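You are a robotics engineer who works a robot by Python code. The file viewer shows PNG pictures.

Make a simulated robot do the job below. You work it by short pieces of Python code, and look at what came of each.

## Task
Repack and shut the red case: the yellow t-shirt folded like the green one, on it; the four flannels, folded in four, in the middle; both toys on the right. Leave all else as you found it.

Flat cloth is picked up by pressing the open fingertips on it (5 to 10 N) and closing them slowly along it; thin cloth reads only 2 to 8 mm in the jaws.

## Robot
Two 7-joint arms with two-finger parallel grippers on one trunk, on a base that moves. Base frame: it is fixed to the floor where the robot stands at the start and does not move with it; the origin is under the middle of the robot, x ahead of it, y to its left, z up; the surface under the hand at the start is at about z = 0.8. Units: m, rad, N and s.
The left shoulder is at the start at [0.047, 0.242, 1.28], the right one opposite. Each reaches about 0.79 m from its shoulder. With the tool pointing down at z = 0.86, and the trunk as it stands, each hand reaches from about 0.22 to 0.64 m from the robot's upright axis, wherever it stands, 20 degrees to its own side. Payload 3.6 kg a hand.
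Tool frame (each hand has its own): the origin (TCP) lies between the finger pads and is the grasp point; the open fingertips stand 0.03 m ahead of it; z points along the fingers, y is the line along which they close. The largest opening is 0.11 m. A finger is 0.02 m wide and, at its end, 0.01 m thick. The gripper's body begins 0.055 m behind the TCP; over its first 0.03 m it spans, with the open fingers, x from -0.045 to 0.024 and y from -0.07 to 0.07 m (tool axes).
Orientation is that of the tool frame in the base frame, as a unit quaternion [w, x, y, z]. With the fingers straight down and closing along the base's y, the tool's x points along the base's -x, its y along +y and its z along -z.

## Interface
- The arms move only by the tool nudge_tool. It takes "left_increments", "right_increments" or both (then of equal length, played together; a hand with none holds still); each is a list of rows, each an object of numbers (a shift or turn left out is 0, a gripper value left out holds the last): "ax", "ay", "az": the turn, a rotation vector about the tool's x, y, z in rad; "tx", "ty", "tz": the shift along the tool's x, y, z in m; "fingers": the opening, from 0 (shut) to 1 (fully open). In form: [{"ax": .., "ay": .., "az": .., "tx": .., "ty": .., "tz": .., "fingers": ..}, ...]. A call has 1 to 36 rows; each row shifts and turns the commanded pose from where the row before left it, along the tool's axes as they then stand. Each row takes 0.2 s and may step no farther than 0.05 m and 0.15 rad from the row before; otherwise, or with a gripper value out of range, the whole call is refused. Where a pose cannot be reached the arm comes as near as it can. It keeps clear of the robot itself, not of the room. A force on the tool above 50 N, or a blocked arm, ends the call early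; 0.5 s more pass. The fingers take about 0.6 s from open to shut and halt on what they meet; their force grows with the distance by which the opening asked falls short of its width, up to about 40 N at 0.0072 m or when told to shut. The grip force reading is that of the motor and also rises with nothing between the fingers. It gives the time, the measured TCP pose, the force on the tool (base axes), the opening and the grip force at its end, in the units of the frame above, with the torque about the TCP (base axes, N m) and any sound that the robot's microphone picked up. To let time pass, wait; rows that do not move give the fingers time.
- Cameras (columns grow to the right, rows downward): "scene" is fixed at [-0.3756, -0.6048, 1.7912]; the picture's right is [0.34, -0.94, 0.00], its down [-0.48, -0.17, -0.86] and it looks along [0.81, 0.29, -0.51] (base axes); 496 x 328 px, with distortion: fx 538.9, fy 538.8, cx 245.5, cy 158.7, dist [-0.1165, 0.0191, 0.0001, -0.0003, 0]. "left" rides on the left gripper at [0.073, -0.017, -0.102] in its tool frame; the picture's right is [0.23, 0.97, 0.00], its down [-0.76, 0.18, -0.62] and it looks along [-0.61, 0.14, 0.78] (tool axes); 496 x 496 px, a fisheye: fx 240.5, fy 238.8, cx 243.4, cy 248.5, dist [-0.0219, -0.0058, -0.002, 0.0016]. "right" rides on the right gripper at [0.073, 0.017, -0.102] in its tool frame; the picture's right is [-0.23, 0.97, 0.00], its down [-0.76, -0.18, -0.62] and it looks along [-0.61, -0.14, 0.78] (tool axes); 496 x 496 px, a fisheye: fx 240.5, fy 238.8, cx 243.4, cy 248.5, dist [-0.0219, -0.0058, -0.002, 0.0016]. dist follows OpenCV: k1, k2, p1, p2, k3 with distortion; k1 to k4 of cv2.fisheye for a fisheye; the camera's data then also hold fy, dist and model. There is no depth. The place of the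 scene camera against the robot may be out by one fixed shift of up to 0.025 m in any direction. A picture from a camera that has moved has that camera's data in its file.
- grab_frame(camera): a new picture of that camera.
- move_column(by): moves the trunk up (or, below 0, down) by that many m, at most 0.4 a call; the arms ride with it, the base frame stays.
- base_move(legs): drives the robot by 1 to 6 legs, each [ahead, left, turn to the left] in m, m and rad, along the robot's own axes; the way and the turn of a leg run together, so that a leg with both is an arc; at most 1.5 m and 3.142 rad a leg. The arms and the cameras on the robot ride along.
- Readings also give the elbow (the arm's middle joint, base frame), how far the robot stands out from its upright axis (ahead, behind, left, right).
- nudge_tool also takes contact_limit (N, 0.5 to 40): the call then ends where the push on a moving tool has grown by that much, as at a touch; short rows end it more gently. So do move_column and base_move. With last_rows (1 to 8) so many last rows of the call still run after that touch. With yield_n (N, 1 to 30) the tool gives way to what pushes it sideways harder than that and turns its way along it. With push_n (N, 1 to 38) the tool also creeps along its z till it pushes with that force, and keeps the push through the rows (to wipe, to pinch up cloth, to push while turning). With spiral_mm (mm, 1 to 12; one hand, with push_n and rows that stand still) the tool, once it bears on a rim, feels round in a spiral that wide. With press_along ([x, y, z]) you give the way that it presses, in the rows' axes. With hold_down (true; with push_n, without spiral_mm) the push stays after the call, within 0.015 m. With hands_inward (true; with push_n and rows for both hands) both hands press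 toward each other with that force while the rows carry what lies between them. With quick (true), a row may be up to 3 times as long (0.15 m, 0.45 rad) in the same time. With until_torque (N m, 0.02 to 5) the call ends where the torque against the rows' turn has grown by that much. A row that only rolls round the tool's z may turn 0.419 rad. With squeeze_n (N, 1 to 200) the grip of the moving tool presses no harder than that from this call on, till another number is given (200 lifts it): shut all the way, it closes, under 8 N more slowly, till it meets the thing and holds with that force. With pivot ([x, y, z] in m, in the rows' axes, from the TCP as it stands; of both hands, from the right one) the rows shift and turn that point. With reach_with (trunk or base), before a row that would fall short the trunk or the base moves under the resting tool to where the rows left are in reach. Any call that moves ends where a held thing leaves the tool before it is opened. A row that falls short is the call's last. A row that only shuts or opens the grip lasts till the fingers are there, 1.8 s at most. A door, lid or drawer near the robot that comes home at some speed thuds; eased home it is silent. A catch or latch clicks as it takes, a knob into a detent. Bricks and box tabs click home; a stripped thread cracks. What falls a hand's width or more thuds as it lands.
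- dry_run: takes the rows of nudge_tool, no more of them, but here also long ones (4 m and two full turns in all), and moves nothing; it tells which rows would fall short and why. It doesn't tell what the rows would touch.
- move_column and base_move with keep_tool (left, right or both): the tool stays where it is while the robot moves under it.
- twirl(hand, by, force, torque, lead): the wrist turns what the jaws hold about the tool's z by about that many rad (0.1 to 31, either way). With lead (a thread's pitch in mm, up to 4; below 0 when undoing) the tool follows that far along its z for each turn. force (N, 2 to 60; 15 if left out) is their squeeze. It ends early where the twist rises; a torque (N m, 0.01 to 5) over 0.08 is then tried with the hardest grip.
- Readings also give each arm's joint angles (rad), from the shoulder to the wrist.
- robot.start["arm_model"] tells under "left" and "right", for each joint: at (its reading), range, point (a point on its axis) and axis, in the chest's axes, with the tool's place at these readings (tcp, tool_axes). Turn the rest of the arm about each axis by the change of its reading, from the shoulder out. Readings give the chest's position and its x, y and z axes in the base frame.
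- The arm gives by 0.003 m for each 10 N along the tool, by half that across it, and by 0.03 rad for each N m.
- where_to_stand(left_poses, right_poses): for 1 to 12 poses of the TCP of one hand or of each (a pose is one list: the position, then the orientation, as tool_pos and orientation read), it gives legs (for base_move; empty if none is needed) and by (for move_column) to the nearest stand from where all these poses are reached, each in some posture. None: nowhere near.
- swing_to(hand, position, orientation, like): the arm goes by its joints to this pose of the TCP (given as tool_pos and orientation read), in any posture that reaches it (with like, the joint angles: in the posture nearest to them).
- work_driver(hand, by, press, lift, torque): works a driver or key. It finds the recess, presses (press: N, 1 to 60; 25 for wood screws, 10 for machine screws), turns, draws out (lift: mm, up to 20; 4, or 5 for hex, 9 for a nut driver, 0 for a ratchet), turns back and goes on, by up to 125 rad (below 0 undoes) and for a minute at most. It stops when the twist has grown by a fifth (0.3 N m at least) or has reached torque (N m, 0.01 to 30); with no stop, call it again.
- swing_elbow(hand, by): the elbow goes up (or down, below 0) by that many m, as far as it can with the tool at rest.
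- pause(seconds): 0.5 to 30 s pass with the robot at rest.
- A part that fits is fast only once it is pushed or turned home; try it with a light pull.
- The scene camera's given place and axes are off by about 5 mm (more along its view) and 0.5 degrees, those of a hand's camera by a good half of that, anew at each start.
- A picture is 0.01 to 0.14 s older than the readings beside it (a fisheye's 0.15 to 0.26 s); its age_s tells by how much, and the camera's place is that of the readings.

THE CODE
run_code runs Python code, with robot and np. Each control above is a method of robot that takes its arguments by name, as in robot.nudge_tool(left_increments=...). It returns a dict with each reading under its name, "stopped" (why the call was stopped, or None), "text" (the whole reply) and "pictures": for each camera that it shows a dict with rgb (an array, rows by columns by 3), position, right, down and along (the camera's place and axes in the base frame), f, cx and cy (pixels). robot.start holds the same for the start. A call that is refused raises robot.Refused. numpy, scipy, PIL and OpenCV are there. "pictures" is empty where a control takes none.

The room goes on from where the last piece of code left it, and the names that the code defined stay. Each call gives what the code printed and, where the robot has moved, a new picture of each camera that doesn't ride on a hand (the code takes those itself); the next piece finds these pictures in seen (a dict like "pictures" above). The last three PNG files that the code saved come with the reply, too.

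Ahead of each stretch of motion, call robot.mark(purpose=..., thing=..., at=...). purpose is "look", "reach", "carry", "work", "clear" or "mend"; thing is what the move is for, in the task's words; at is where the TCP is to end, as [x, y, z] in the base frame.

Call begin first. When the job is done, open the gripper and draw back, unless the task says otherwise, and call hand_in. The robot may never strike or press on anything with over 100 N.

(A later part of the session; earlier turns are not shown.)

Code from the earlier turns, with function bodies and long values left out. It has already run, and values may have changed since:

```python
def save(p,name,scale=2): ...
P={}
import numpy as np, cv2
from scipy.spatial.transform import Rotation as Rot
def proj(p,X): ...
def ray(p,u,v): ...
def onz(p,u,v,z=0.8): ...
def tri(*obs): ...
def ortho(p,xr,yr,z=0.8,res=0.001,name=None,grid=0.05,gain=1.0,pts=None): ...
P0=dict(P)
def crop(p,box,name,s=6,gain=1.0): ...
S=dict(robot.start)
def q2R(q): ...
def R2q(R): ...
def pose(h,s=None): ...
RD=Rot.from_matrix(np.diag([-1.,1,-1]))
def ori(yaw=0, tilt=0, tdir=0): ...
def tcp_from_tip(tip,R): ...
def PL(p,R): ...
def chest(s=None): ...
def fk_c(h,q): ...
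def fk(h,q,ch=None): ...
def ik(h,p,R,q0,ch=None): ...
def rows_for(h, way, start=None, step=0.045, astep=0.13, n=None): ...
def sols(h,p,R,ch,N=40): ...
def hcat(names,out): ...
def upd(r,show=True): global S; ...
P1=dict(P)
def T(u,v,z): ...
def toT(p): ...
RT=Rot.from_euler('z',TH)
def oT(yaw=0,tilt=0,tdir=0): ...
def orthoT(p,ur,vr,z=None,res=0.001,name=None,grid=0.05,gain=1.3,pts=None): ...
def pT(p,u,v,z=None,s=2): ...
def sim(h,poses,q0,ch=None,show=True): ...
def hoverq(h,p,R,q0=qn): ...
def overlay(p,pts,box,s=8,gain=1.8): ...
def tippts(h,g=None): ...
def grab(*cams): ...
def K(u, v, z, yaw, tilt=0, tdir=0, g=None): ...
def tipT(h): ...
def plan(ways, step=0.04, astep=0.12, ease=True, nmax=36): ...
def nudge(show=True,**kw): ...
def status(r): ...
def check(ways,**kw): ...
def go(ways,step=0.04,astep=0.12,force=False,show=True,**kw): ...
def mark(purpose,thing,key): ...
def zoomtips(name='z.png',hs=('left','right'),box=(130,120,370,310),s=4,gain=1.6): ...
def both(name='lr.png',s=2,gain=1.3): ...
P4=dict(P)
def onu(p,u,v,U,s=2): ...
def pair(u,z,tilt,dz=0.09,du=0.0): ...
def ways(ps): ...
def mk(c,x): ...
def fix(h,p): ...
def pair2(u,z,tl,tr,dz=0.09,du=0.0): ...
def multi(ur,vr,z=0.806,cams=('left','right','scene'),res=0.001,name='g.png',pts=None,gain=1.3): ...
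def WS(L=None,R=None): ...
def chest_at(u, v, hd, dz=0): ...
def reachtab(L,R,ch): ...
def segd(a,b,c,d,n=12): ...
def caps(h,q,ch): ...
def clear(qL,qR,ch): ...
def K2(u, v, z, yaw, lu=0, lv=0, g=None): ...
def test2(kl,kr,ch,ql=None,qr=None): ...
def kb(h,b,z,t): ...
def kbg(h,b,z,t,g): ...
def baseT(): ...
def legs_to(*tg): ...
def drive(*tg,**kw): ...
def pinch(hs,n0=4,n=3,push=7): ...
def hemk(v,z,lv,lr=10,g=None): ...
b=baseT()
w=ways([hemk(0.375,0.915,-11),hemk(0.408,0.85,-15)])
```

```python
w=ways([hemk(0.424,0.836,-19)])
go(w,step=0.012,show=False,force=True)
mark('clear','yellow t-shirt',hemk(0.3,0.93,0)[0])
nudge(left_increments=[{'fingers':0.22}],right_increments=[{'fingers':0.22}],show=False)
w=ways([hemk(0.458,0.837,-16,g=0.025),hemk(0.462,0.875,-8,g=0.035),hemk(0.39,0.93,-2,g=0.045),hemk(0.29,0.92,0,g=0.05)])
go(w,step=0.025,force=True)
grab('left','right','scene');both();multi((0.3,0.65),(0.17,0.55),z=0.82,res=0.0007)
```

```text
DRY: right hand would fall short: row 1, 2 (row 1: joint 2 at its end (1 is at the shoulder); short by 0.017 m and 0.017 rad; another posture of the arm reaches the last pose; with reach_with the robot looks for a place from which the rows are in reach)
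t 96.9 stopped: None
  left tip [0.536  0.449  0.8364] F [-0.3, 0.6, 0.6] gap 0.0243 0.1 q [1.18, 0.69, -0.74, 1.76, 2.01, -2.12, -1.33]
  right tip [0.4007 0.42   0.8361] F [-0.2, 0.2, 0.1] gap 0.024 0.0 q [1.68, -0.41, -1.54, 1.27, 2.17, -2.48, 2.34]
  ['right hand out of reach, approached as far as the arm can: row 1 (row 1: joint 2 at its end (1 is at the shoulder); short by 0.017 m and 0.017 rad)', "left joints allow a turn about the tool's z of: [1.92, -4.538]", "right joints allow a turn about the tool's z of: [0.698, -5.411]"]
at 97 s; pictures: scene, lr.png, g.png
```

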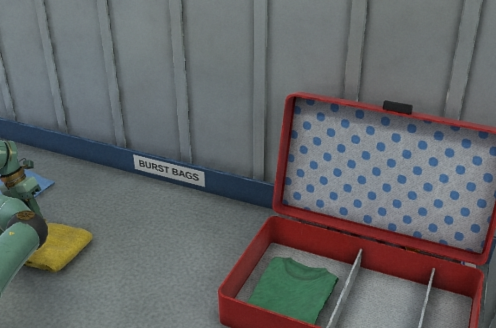

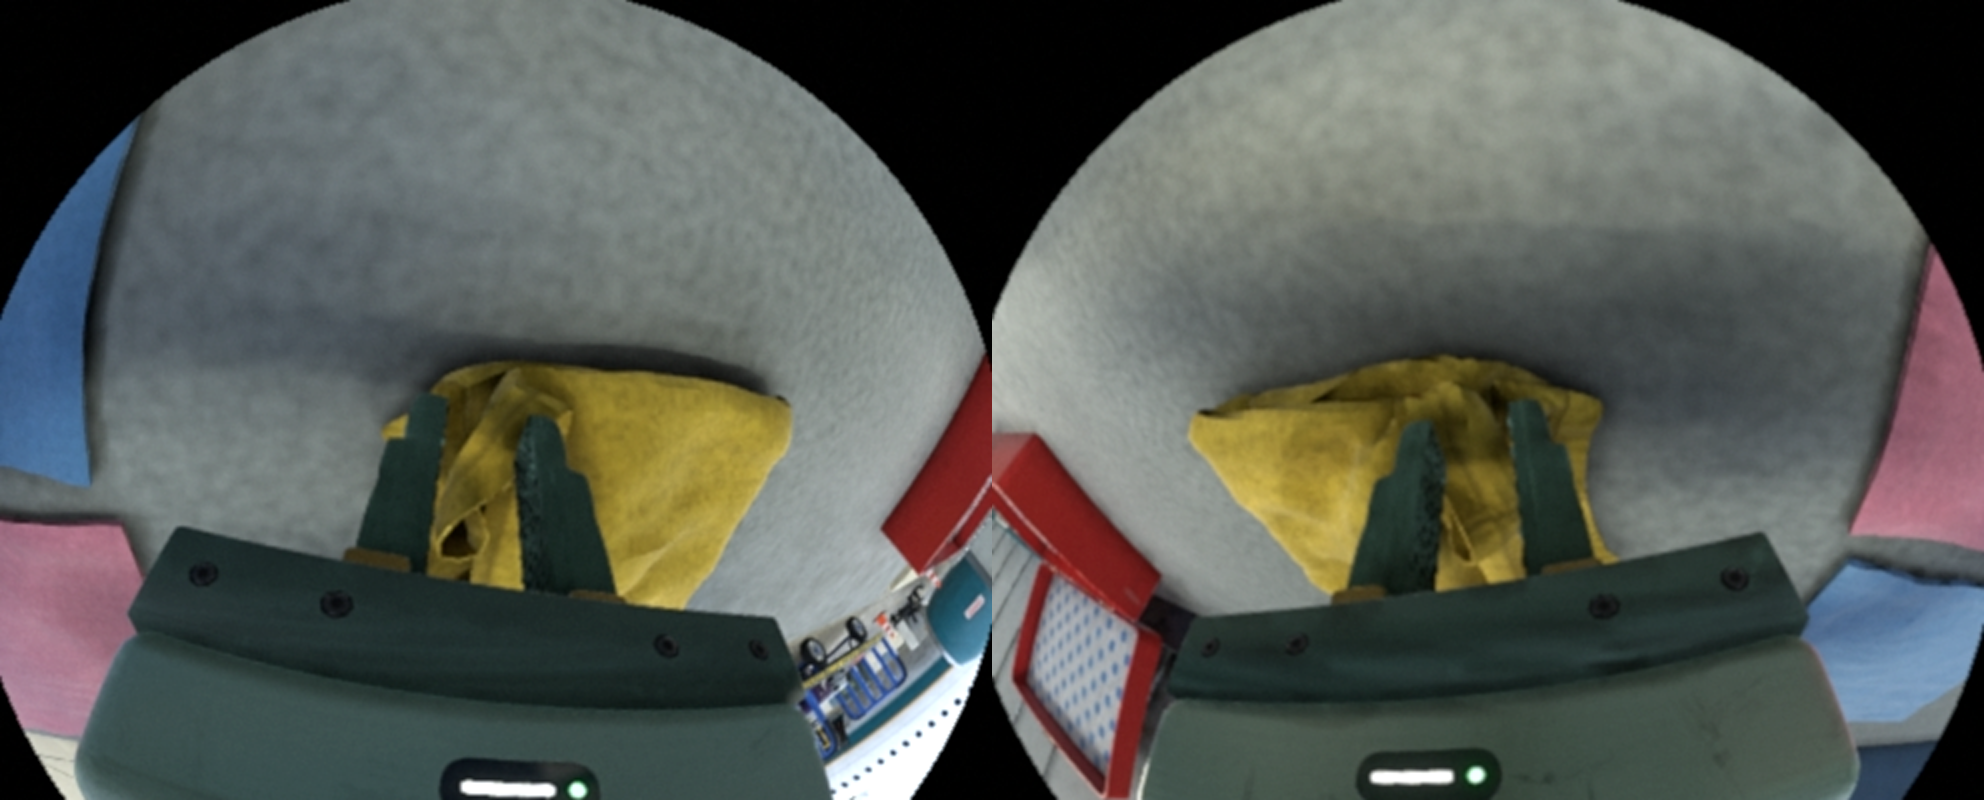

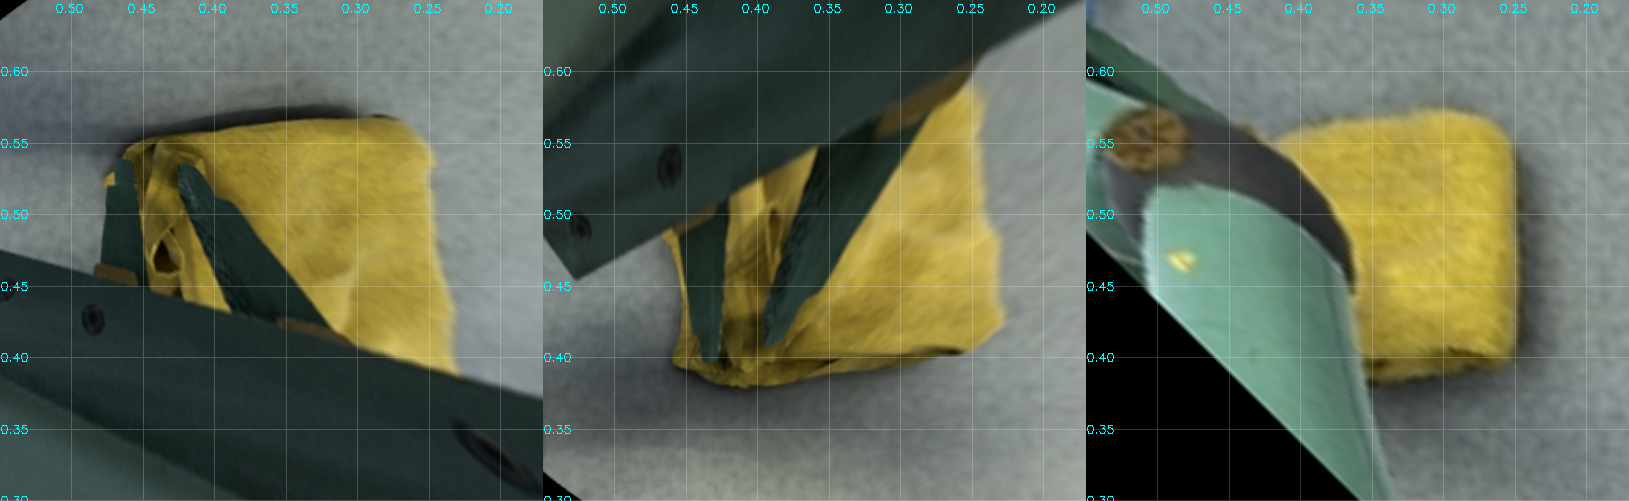

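```python
w={'left':[hemk(0.463,0.836,-14,g=0.025)[0],hemk(0.468,0.875,-8,g=0.035)[0],hemk(0.39,0.93,-2,g=0.045)[0],hemk(0.29,0.92,0,g=0.05)[0]],
   'right':[hemk(0.456,0.834,-8,g=0.025)[1],hemk(0.458,0.875,-4,g=0.035)[1],hemk(0.39,0.93,-2,g=0.045)[1],hemk(0.29,0.92,0,g=0.05)[1]]}
go(w,step=0.025)
grab('left','right','scene');both();multi((0.3,0.65),(0.17,0.55),z=0.82,res=0.0007)
```

```text
t 100.2 stopped: None
  left tip [0.5502 0.2953 0.9188] F [0.1, 0.0, 0.3] gap 0.0504 0.0 q [1.72, 0.14, -1.16, 1.19, 2.22, -2.43, -0.96]
  right tip [0.4132 0.283  0.9188] F [-0.1, 0.1, 0.0] gap 0.0498 0.0 q [1.68, 0.19, -1.23, 1.86, 2.25, -2.41, 2.21]
  ["left joints allow a turn about the tool's z of: [2.269, -4.712]", "right joints allow a turn about the tool's z of: [1.92, -5.411]"]
at 100 s; pictures: scene, lr.png, g.png
```

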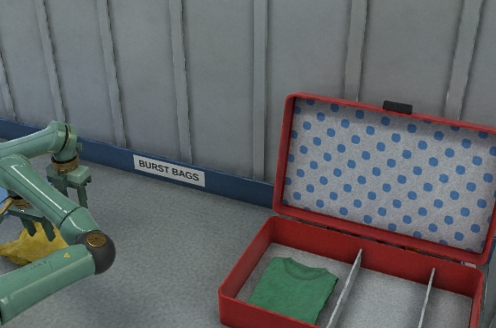

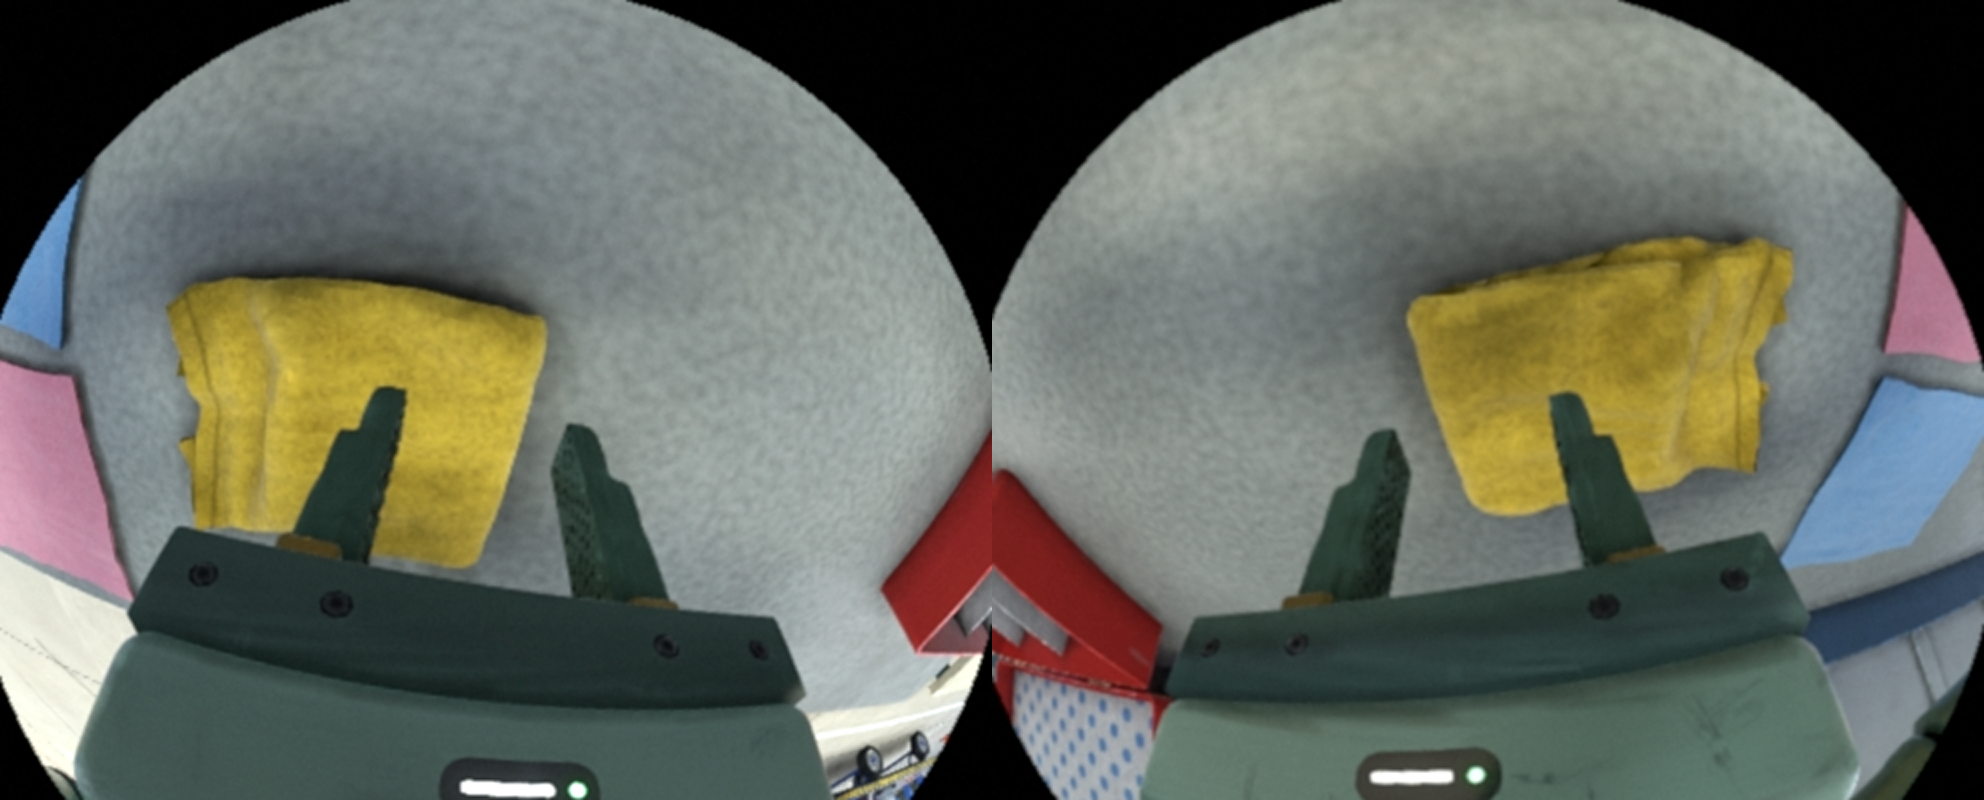

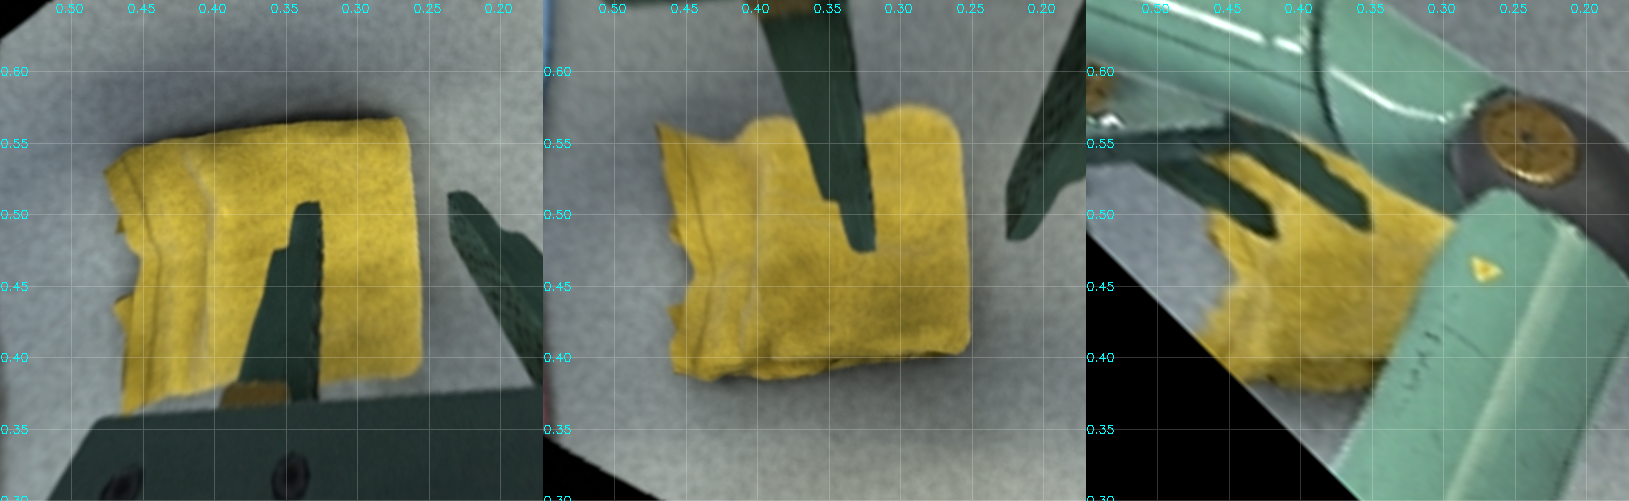

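```python
print('lid top left',toT(tri((P4['right'],(1198-992)/2,155/2),(P4['scene'],289,93))[0]))
print('case back left top',toT(tri((P4['right'],(1452-992)/2,66/2),(P4['scene'],271,216),(P0['right'],655/2,555/2))[0]))
print('case front left top',toT(tri((P0['left'],296/2,306/2),(P1['left'],190/2,392/2),(P4['scene'],219,293))[0]))
print('case front right top',toT(tri((P0['right'],223/2,440/2),(P1['right'],137/2,544/2))[0]))
print('div1 back top',toT(tri((P0['right'],484/2,572/2),(P0['scene'],361,249),(P0['left'],334/5,100+686/5))[0]))
print('div2 back top',toT(tri((P0['right'],372/2,583/2),(P0['scene'],434,268),(P0['left'],146/5,100+622/5))[0]))
kL=K2(0.548,0.285,0.816,-176,0,20,g=0.05);kR=K2(0.423,0.272,0.816,4,8,20,g=0.05)
w={'left':[K2(0.548,0.277,0.85,-176,0,17,g=0.05),kL],'right':[K2(0.421,0.264,0.85,4,9,17,g=0.05),kR]}
check(w,step=0.025)
```

```text
lid top left [ 0.88090897 -0.20142827  1.2053441 ]
case back left top [ 0.73521931 -0.20444265  0.9067516 ]
case front left top [ 0.45097863 -0.19731029  0.88197313]
case front right top [ 0.44221633 -0.75746347  0.88586238]
div1 back top [ 0.76903012 -0.45800706  0.85778172]
div2 back top [ 0.77191736 -0.64792375  0.8559268 ]
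6 rows: every row is in reach
at 100 s; pictures: scene
```

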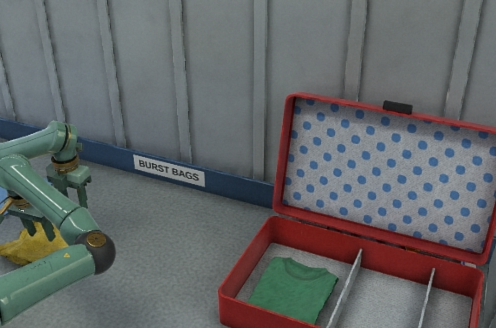

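```python
mark('reach','yellow t-shirt',kL)
go(w,step=0.02)
grab('left','right');zoomtips()
```

```text
t 102.1 stopped: None
  left tip [0.5485 0.2852 0.8162] F [-0.1, -0.8, 0.3] gap 0.0504 0.0 q [1.63, -0.16, -1.33, 0.75, 2.01, -2.46, -1.07]
  right tip [0.4237 0.2726 0.8164] F [0.0, -0.3, 0.1] gap 0.0498 0.1 q [1.08, 0.26, -0.85, 1.9, 1.8, -2.23, 1.71]
  ["left joints allow a turn about the tool's z of: [2.094, -4.538]", "right joints allow a turn about the tool's z of: [1.396, -4.887]"]
at 102 s; pictures: scene, z.png
```

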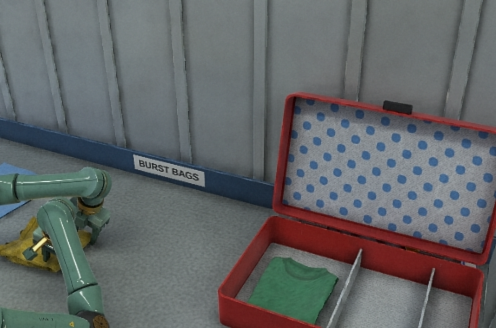

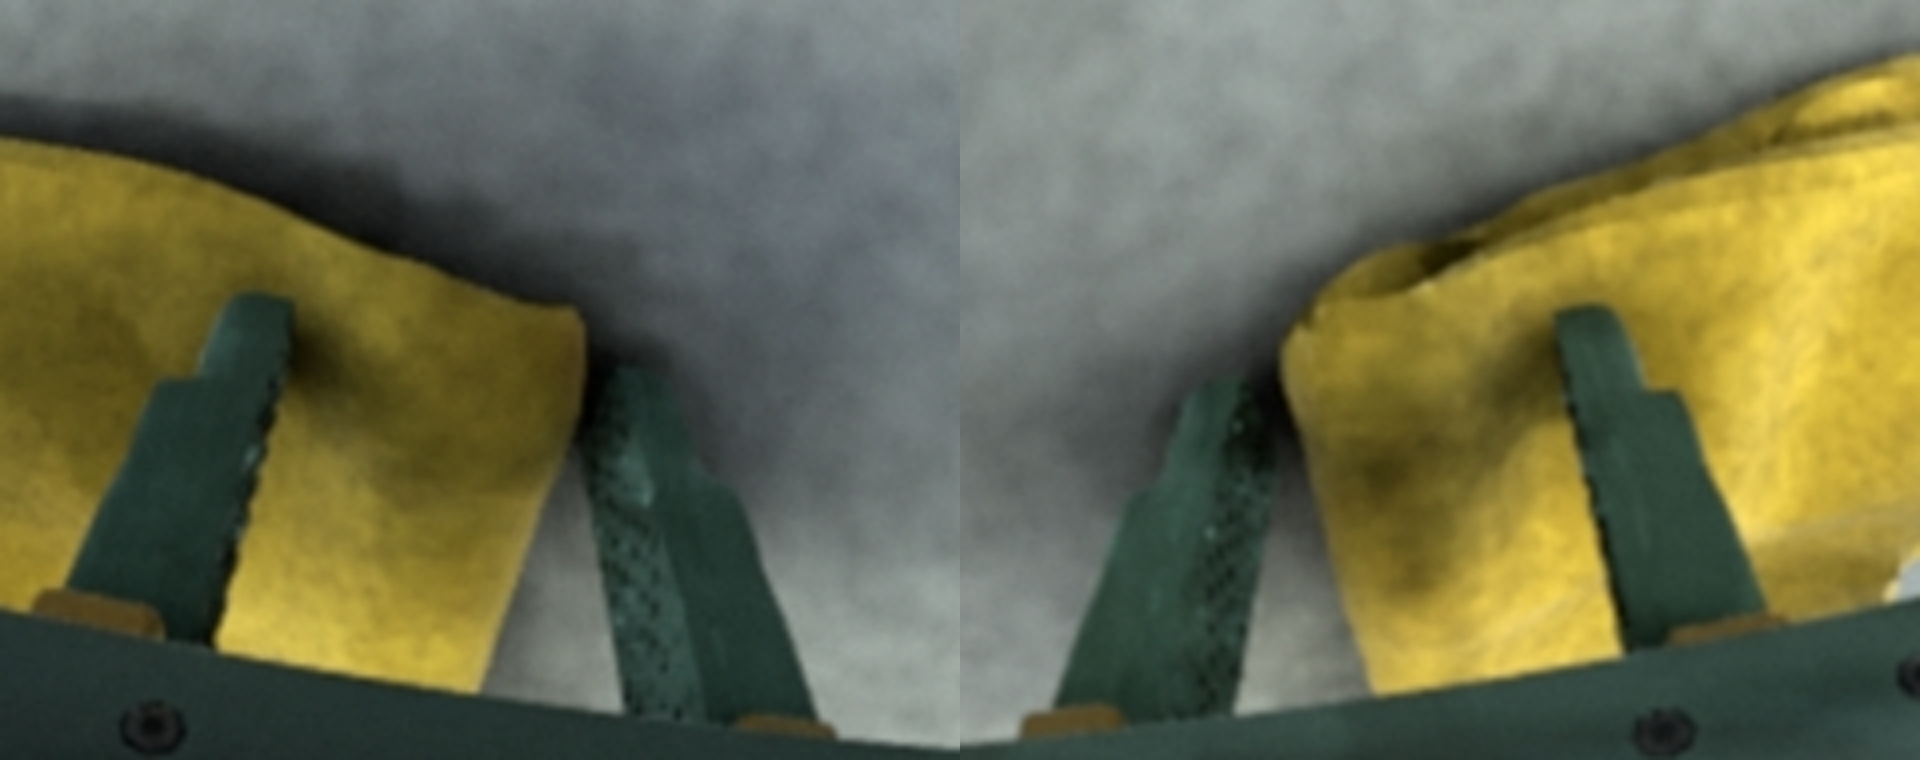

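```python
robot.mark(purpose='work',thing='yellow t-shirt',at=S['left_tool_pos'])
r=pinch(['left','right'],n0=4,n=5,push=5)
grab('left','right');zoomtips()
```

```text
t 106.9 stopped: None
  left tip [0.5478 0.2886 0.8087] F [0.2, -1.4, 5.5] gap 0.0066 28.1 q [1.61, -0.15, -1.33, 0.75, 1.99, -2.45, -1.09]
  right tip [0.4238 0.277  0.809 ] F [1.0, 0.5, 6.2] gap 0.0078 25.8 q [1.06, 0.26, -0.86, 1.89, 1.76, -2.21, 1.68]
  ["left joints allow a turn about the tool's z of: [1.92, -4.538]", "right joints allow a turn about the tool's z of: [1.396, -4.887]"]
at 109 s; pictures: scene, z.png
```

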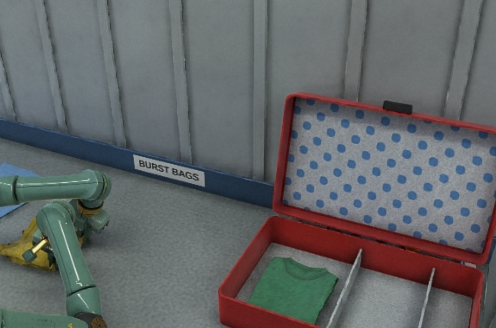

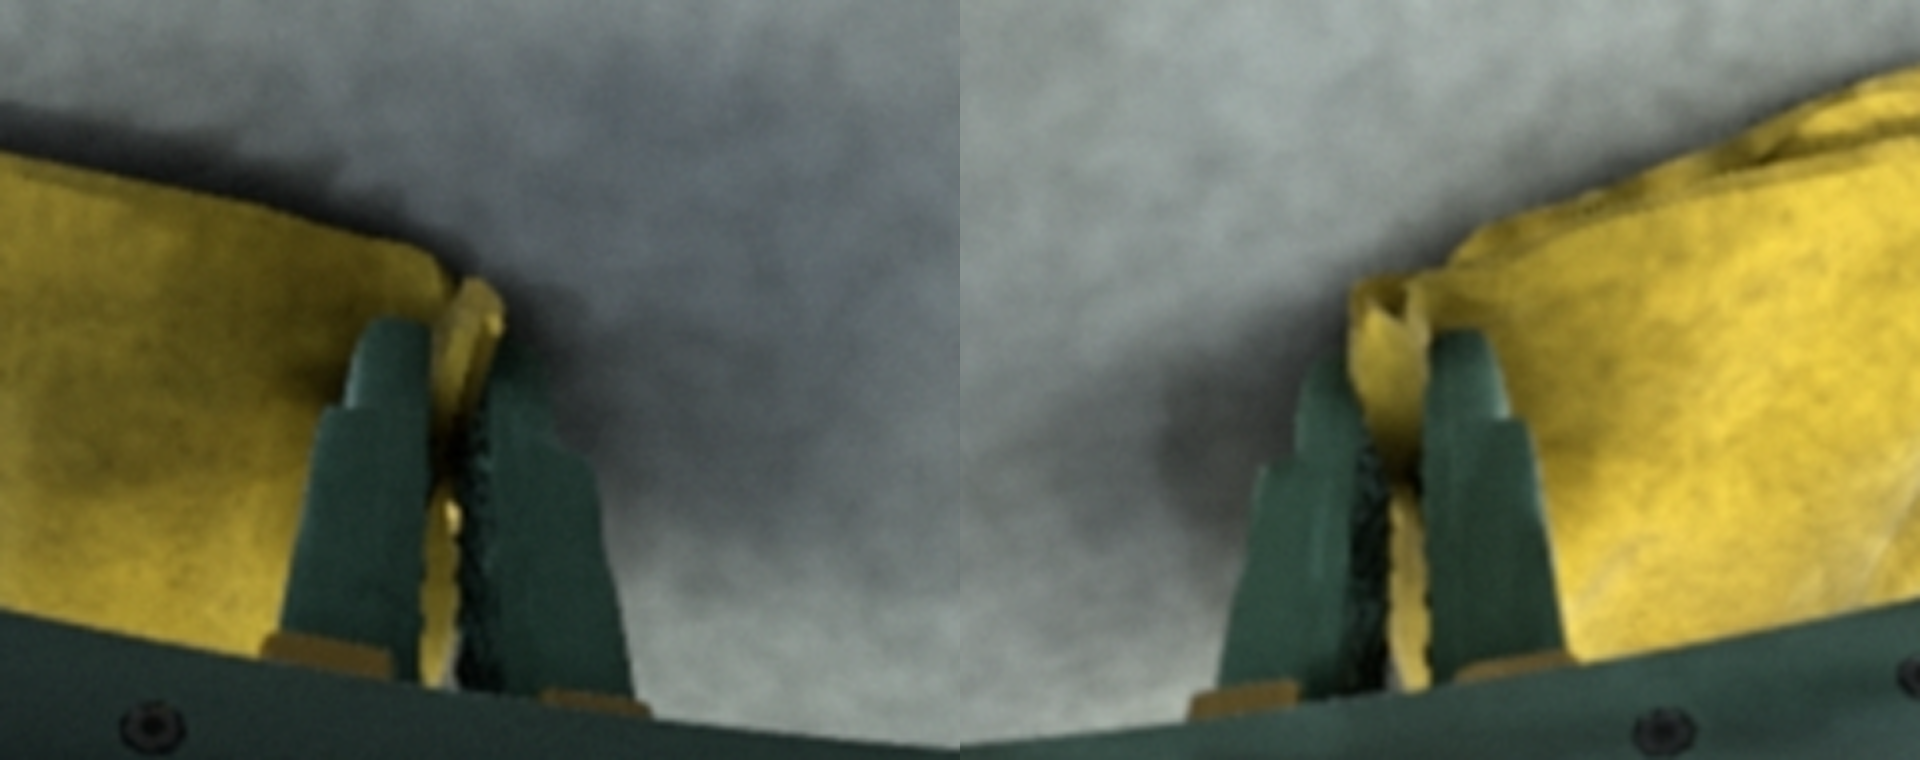

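```python
def pairk(u,v,z,phi,tilt,sl=6,sr=6,hs=0.0623,g=None):
    a=np.radians(phi);d=np.array([np.cos(a),np.sin(a)]);out=[]
    Qz=Rot.from_euler('z',phi-90,degrees=True)
    for sg,sp in ((1,sl),(-1,sr)):
        # in the pair's frame: x forward, y toward the left hand
        R=Rot.from_euler('y',-tilt,degrees=True)*Rot.from_euler('x',-sg*sp,degrees=True)*Rot.from_euler('z',-90*sg,degrees=True)*RD
        R=RT*Qz*R
        out.append((tcp_from_tip(T(u+sg*hs*d[0],v+sg*hs*d[1],z),R),R,None if g is None else g/0.11))
    return out
k0=pairk(0.486,0.283,0.809,5.3,-20,0,8)
for h,k in zip(('left','right'),k0): print(h,(k[0]-pose(h)[0]).round(3),np.degrees((k[1]*pose(h)[1].inv()).magnitude()).round(1))
w=ways([pairk(0.485,0.297,0.89,5.3,-12,0,8),pairk(0.48,0.31,1.04,12,0,1,8),pairk(0.475,0.30,1.11,42,14,4,7),pairk(0.47,0.27,1.13,78,30,6,6)])
check(w,step=0.03)
```

```text
left [0.001 0.    0.   ] 2.2
right [ 0.001 -0.     0.   ] 1.6
20 rows: every row is in reach
at 112 s; pictures: scene
```

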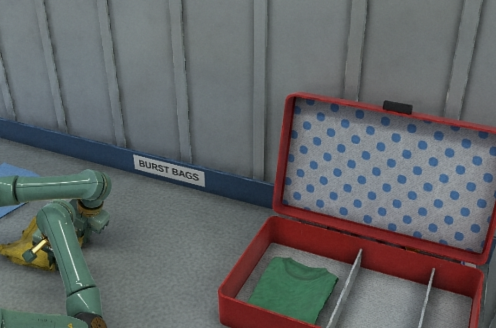

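```python
mark('carry','yellow t-shirt',pairk(0.51,-0.335,0.845,90,18)[0])
go(w,step=0.025,astep=0.1)
grab('left','right','scene');both()
```

```text
t 118.2 stopped: None
  left tip [0.4836 0.3324 1.128 ] F [0.2, -0.3, -0.2] gap 0.0063 26.7 q [2.39, 0.49, -1.44, 1.8, 2.3, -1.95, 0.39]
  right tip [0.4581 0.2084 1.1275] F [-0.1, 0.4, -0.6] gap 0.0072 23.7 q [2.12, 0.37, -1.1, 1.78, 2.37, -2.42, 0.68]
  ["left joints allow a turn about the tool's z of: [4.014, -2.967]", "right joints allow a turn about the tool's z of: [2.967, -4.014]"]
at 119 s; pictures: scene, lr.png
```

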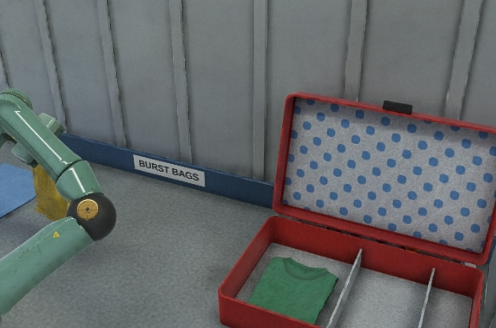

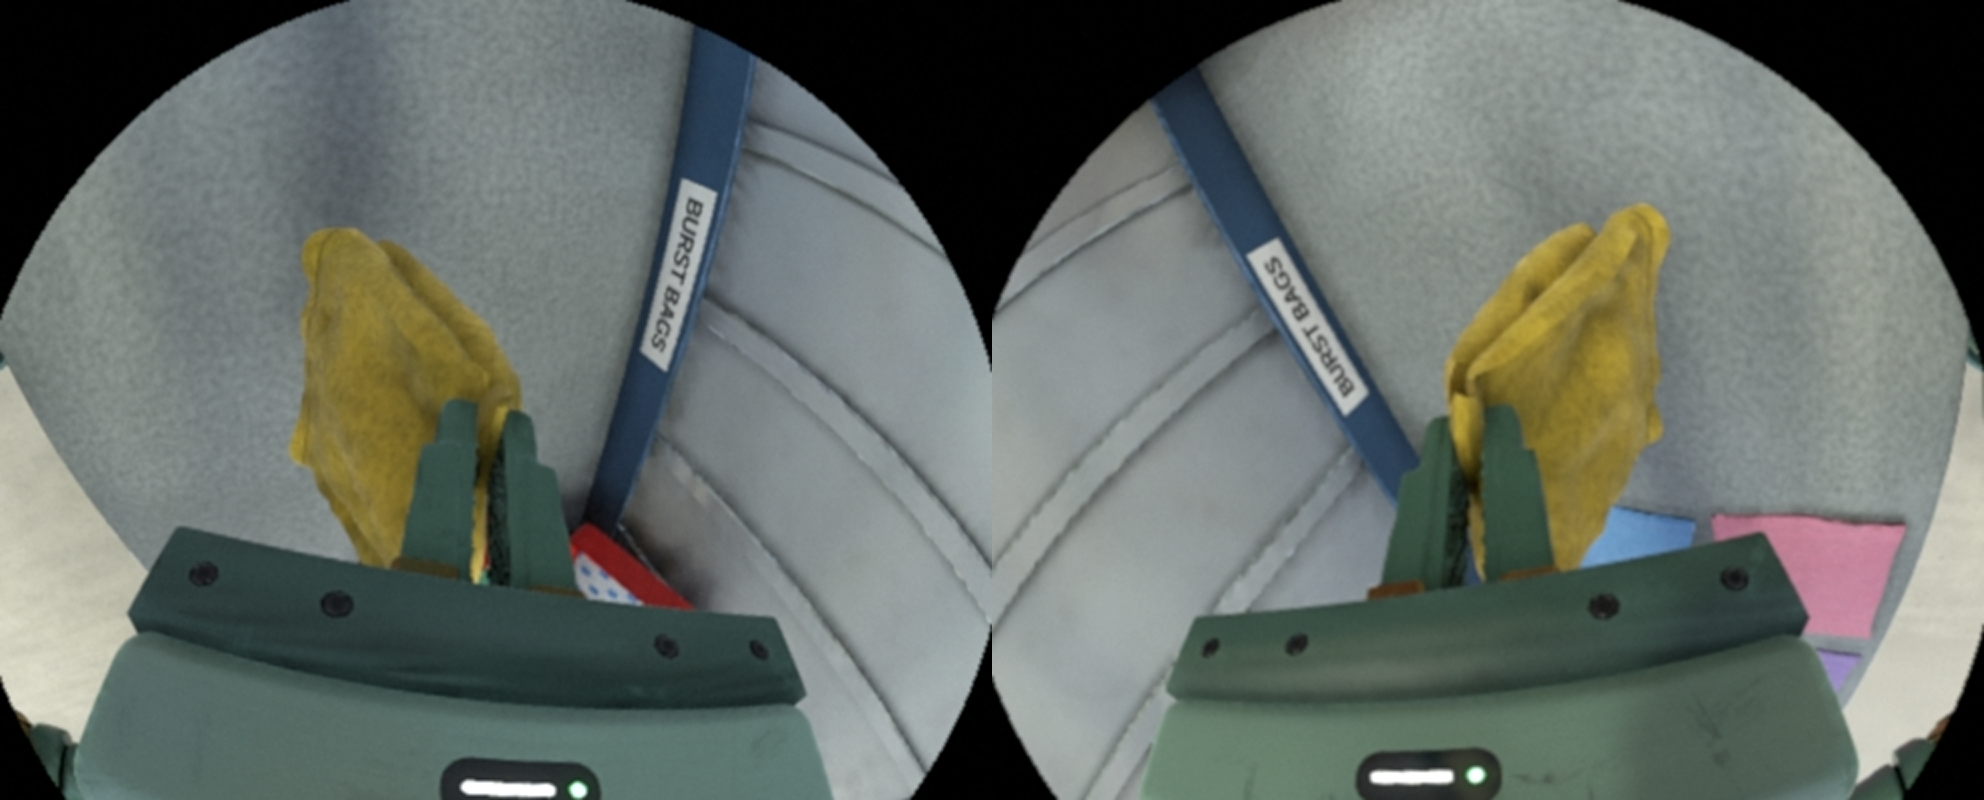

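```python
drive((-0.042,-0.335,0))
grab('left','right','scene');both();multi((0.4,0.85),(-0.6,-0.15),z=0.818,res=0.0008)
```

```text
t 122.9 stopped: None
  left tip [ 0.4901 -0.2571  1.1275] F [0.2, -0.4, 0.2] gap 0.0063 27.2 q [2.39, 0.49, -1.44, 1.8, 2.3, -1.95, 0.39]
  right tip [ 0.4919 -0.383   1.1272] F [-0.3, 0.3, -0.8] gap 0.0072 23.3 q [2.12, 0.37, -1.1, 1.78, 2.37, -2.42, 0.69]
  base [-0.037 -0.33   0.229]
at 125 s; pictures: scene, lr.png, g.png
```

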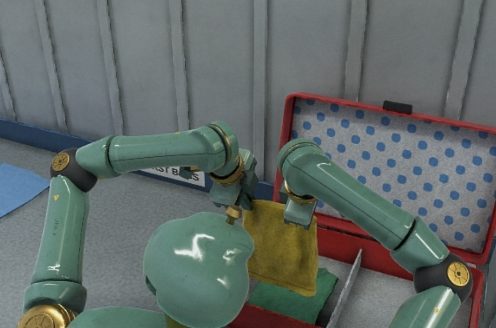

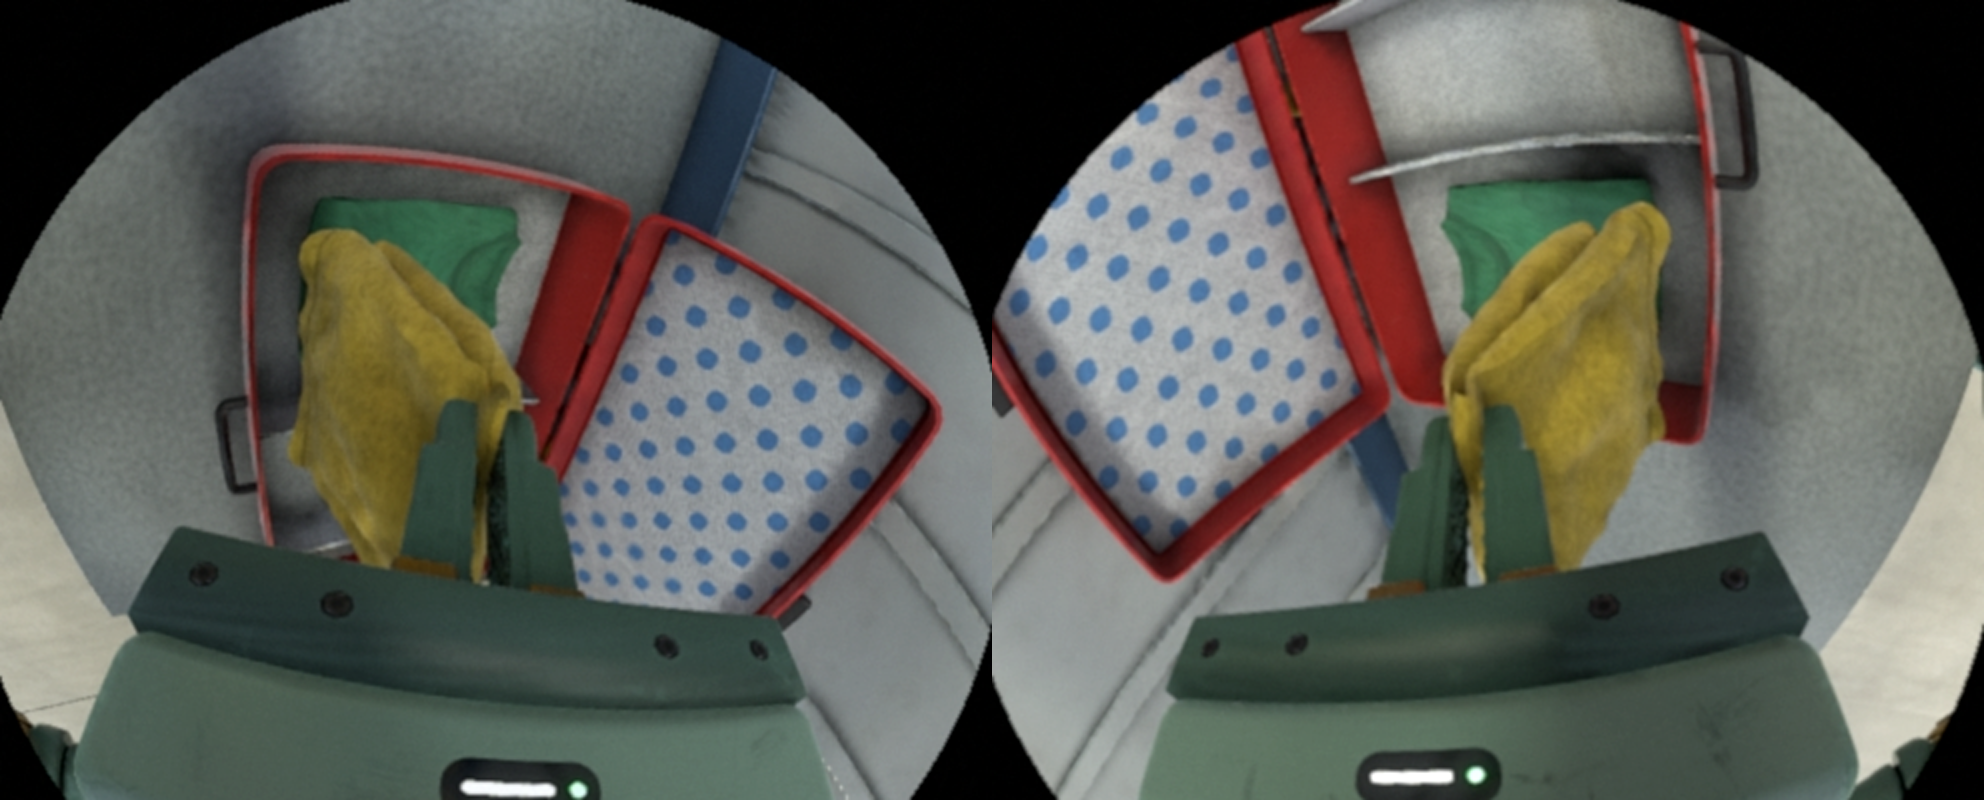

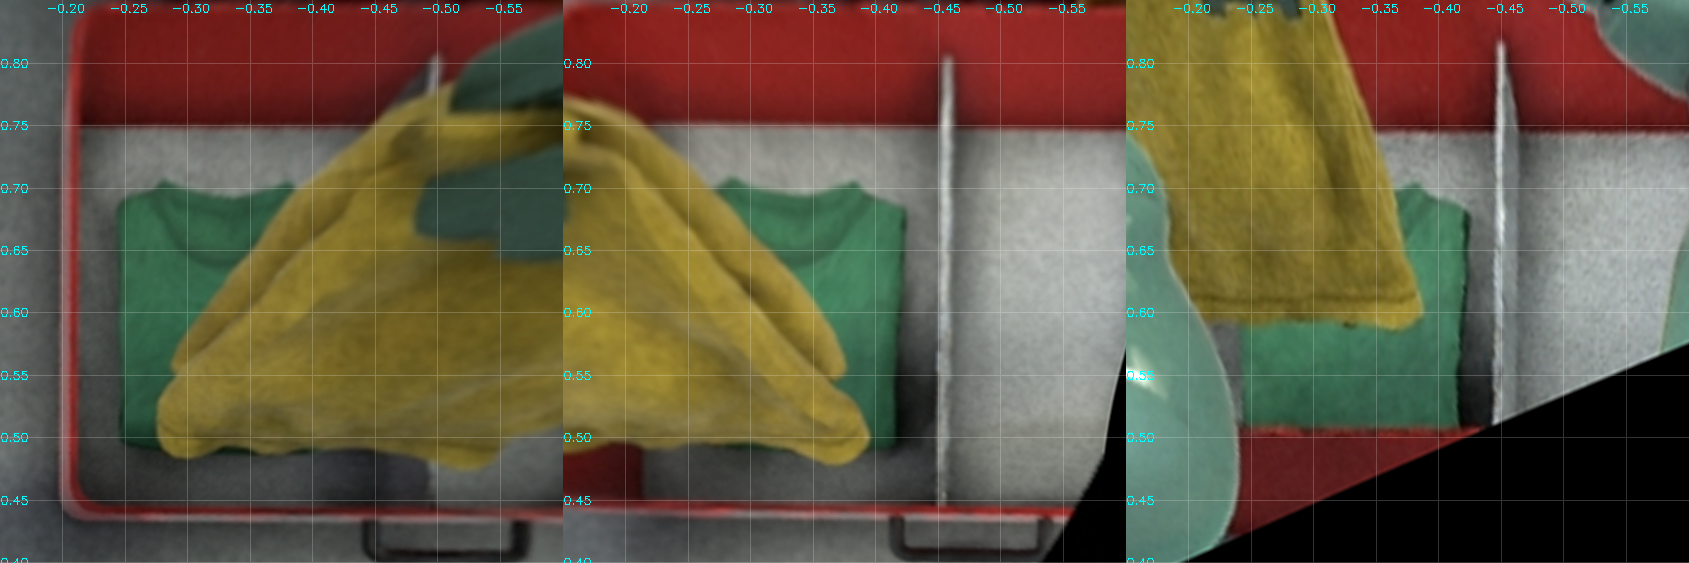

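```python
print('hem left',tri((P['left'],308/2,252/2),(P['right'],(1657-992)/2,432/2)))
X,_=tri((P['left'],308/2,252/2),(P['right'],(1657-992)/2,432/2));print(toT(X))
X,r_=tri((P['left'],296/2,455/2),(P['right'],(1662-992)/2,228/2),(P['scene'],314,295));print(toT(X),r_)
ks=[pairk(0.62,-0.333,1.10,90,36),pairk(0.735,-0.333,1.06,90,40),pairk(0.735,-0.333,1.02,90,40),pairk(0.67,-0.333,0.99,90,34),pairk(0.58,-0.333,0.925,90,26),pairk(0.515,-0.333,0.85,90,18)]
check(ways(ks),step=0.025)
```

```text
hem left (array([ 0.44642363, -0.28973746,  0.95250487]), [np.float64(0.0011006521163551817), np.float64(0.0011006521163552906)])
[ 0.46764292 -0.25407078  0.95250487]
[ 0.46211087 -0.41207449  0.95536958] [np.float64(0.0030372668767505704), np.float64(0.006412020645743771), np.float64(0.008590533887871947)]
24 rows: every row is in reach
at 126 s; pictures: scene
```

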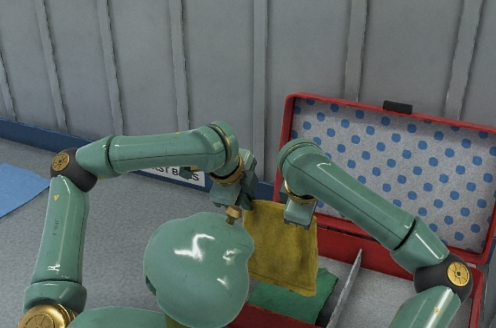

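```python
vc=-0.328
ks=[pairk(0.63,vc,1.10,90,35),pairk(0.733,vc,1.045,90,38),pairk(0.738,vc,0.998,90,38),pairk(0.685,vc,0.985,90,36),pairk(0.63,vc,0.958,90,33)]
go(ways(ks),step=0.022)
grab('left','right','scene');both();multi((0.4,0.85),(-0.6,-0.15),z=0.825,res=0.0008)
```

```text
t 130.3 stopped: None
  left tip [ 0.6307 -0.2649  0.9574] F [0.3, 0.4, 0.5] gap 0.0063 26.7 q [1.91, 0.39, -1.47, 1.54, 1.65, -1.63, 0.06]
  right tip [ 0.6297 -0.3896  0.9578] F [0.1, 0.0, -0.7] gap 0.0072 23.5 q [1.5, 0.24, -0.88, 1.57, 1.47, -2.16, 0.08]
  ["left joints allow a turn about the tool's z of: [2.967, -2.967]", "right joints allow a turn about the tool's z of: [3.491, -2.967]"]
at 131 s; pictures: scene, lr.png, g.png
```

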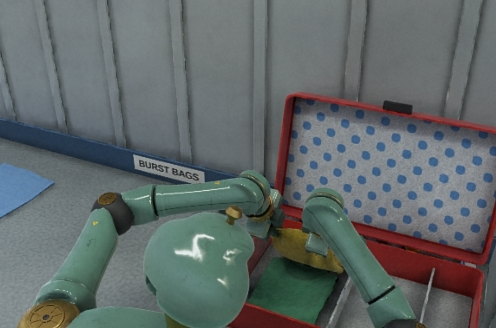

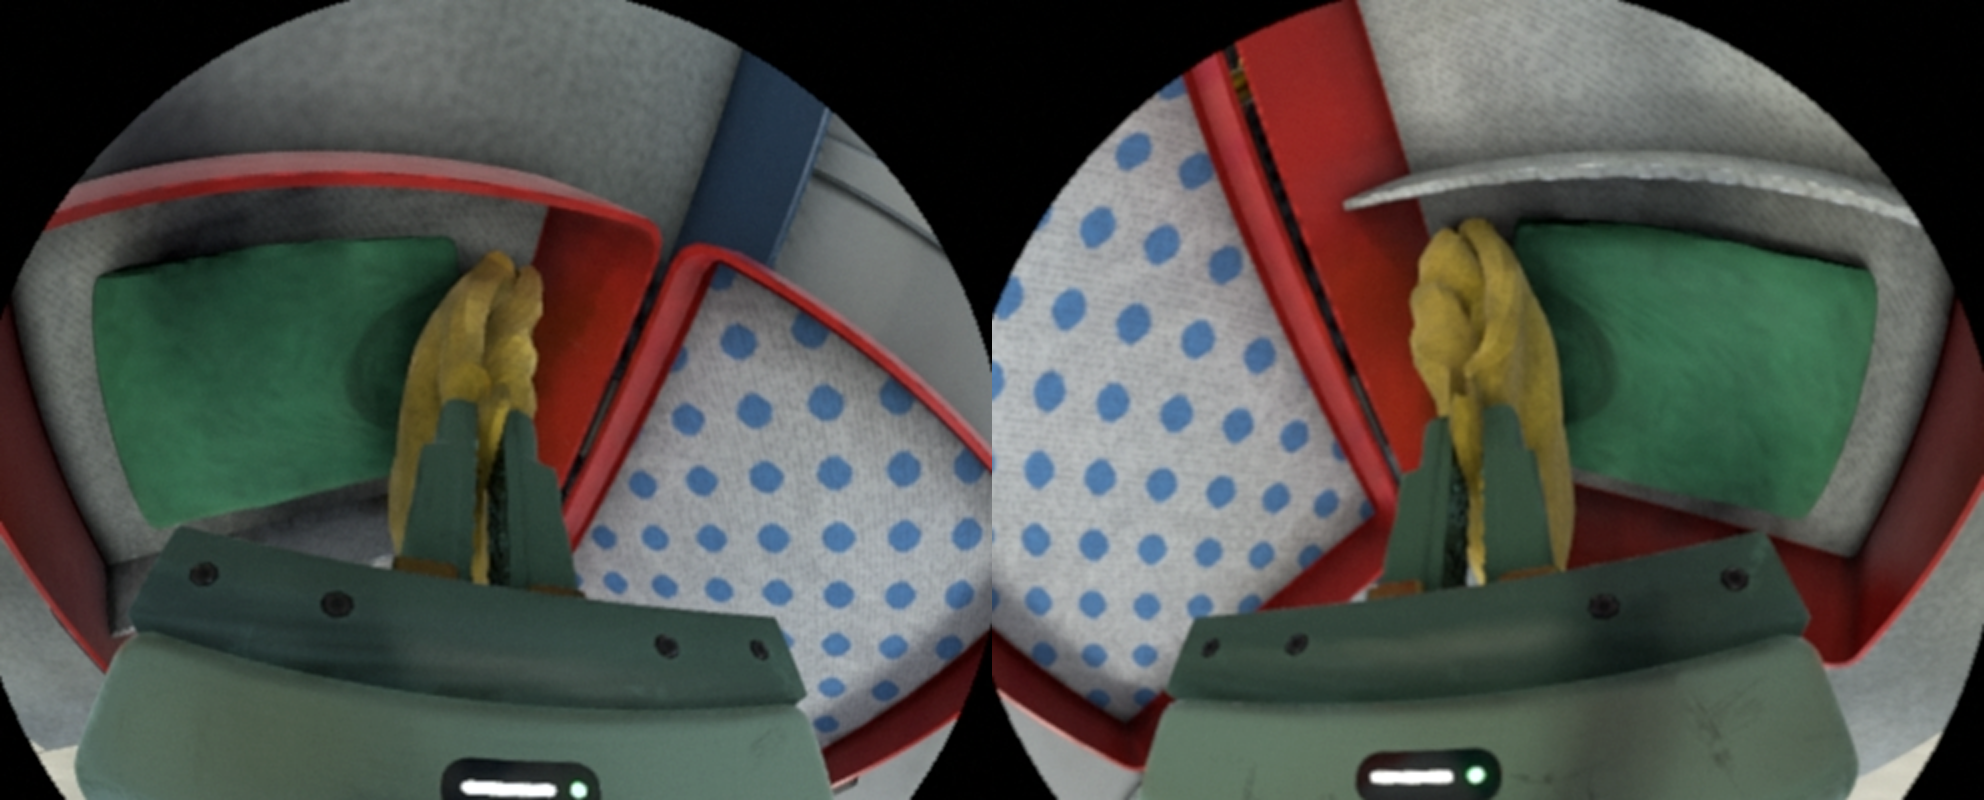

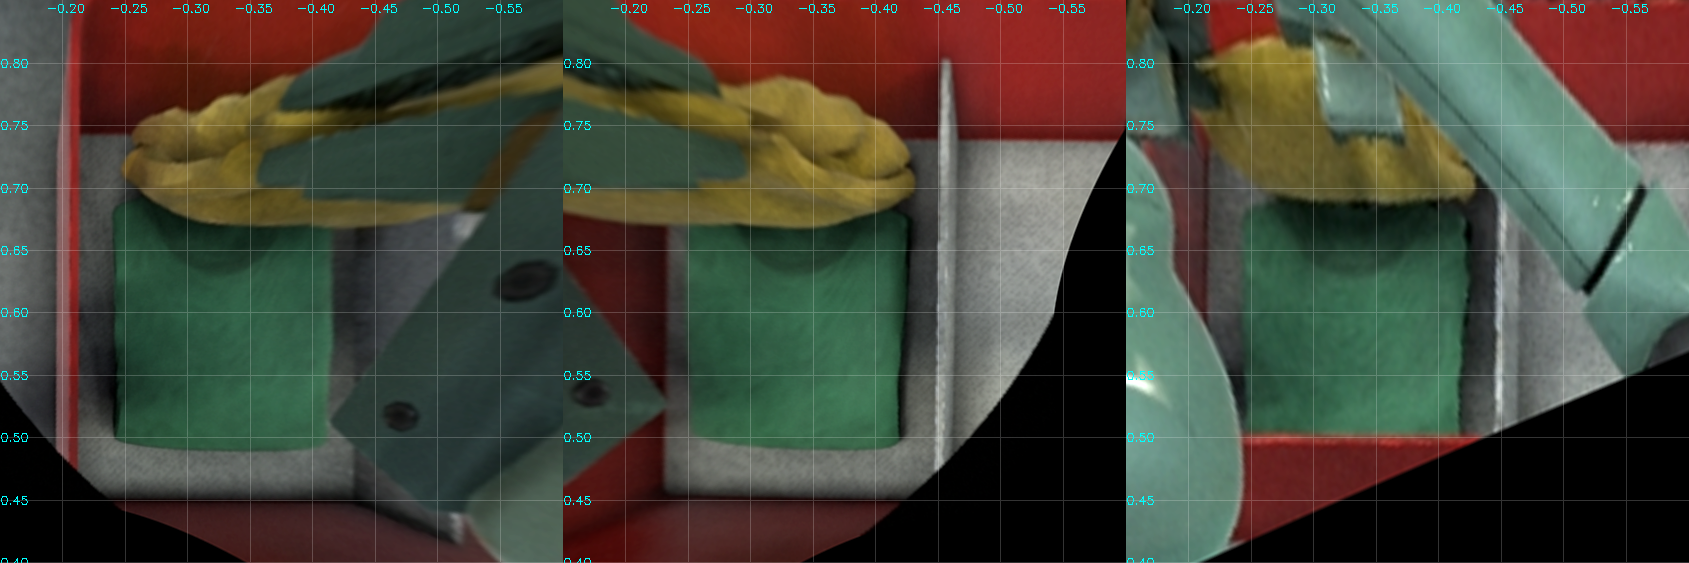

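```python
vc=-0.329
ks=[pairk(0.58,vc,0.93,90,27),pairk(0.538,vc,0.885,90,18),pairk(0.516,vc,0.848,90,11)]
go(ways(ks),step=0.02)
grab('left','right','scene');both();multi((0.4,0.85),(-0.6,-0.15),z=0.835,res=0.0008)
```

```text
t 132.7 stopped: None
  left tip [ 0.5153 -0.2675  0.8487] F [0.3, 0.4, 0.5] gap 0.0063 26.8 q [1.8, 0.45, -1.57, 1.74, 1.9, -1.68, 0.23]
  right tip [ 0.5152 -0.3908  0.8489] F [0.5, -0.2, -0.1] gap 0.0072 23.0 q [1.38, 0.36, -1.03, 1.76, 1.87, -2.28, 0.4]
  ["left joints allow a turn about the tool's z of: [3.316, -3.316]", "right joints allow a turn about the tool's z of: [2.793, -3.665]"]
at 134 s; pictures: scene, lr.png, g.png
```

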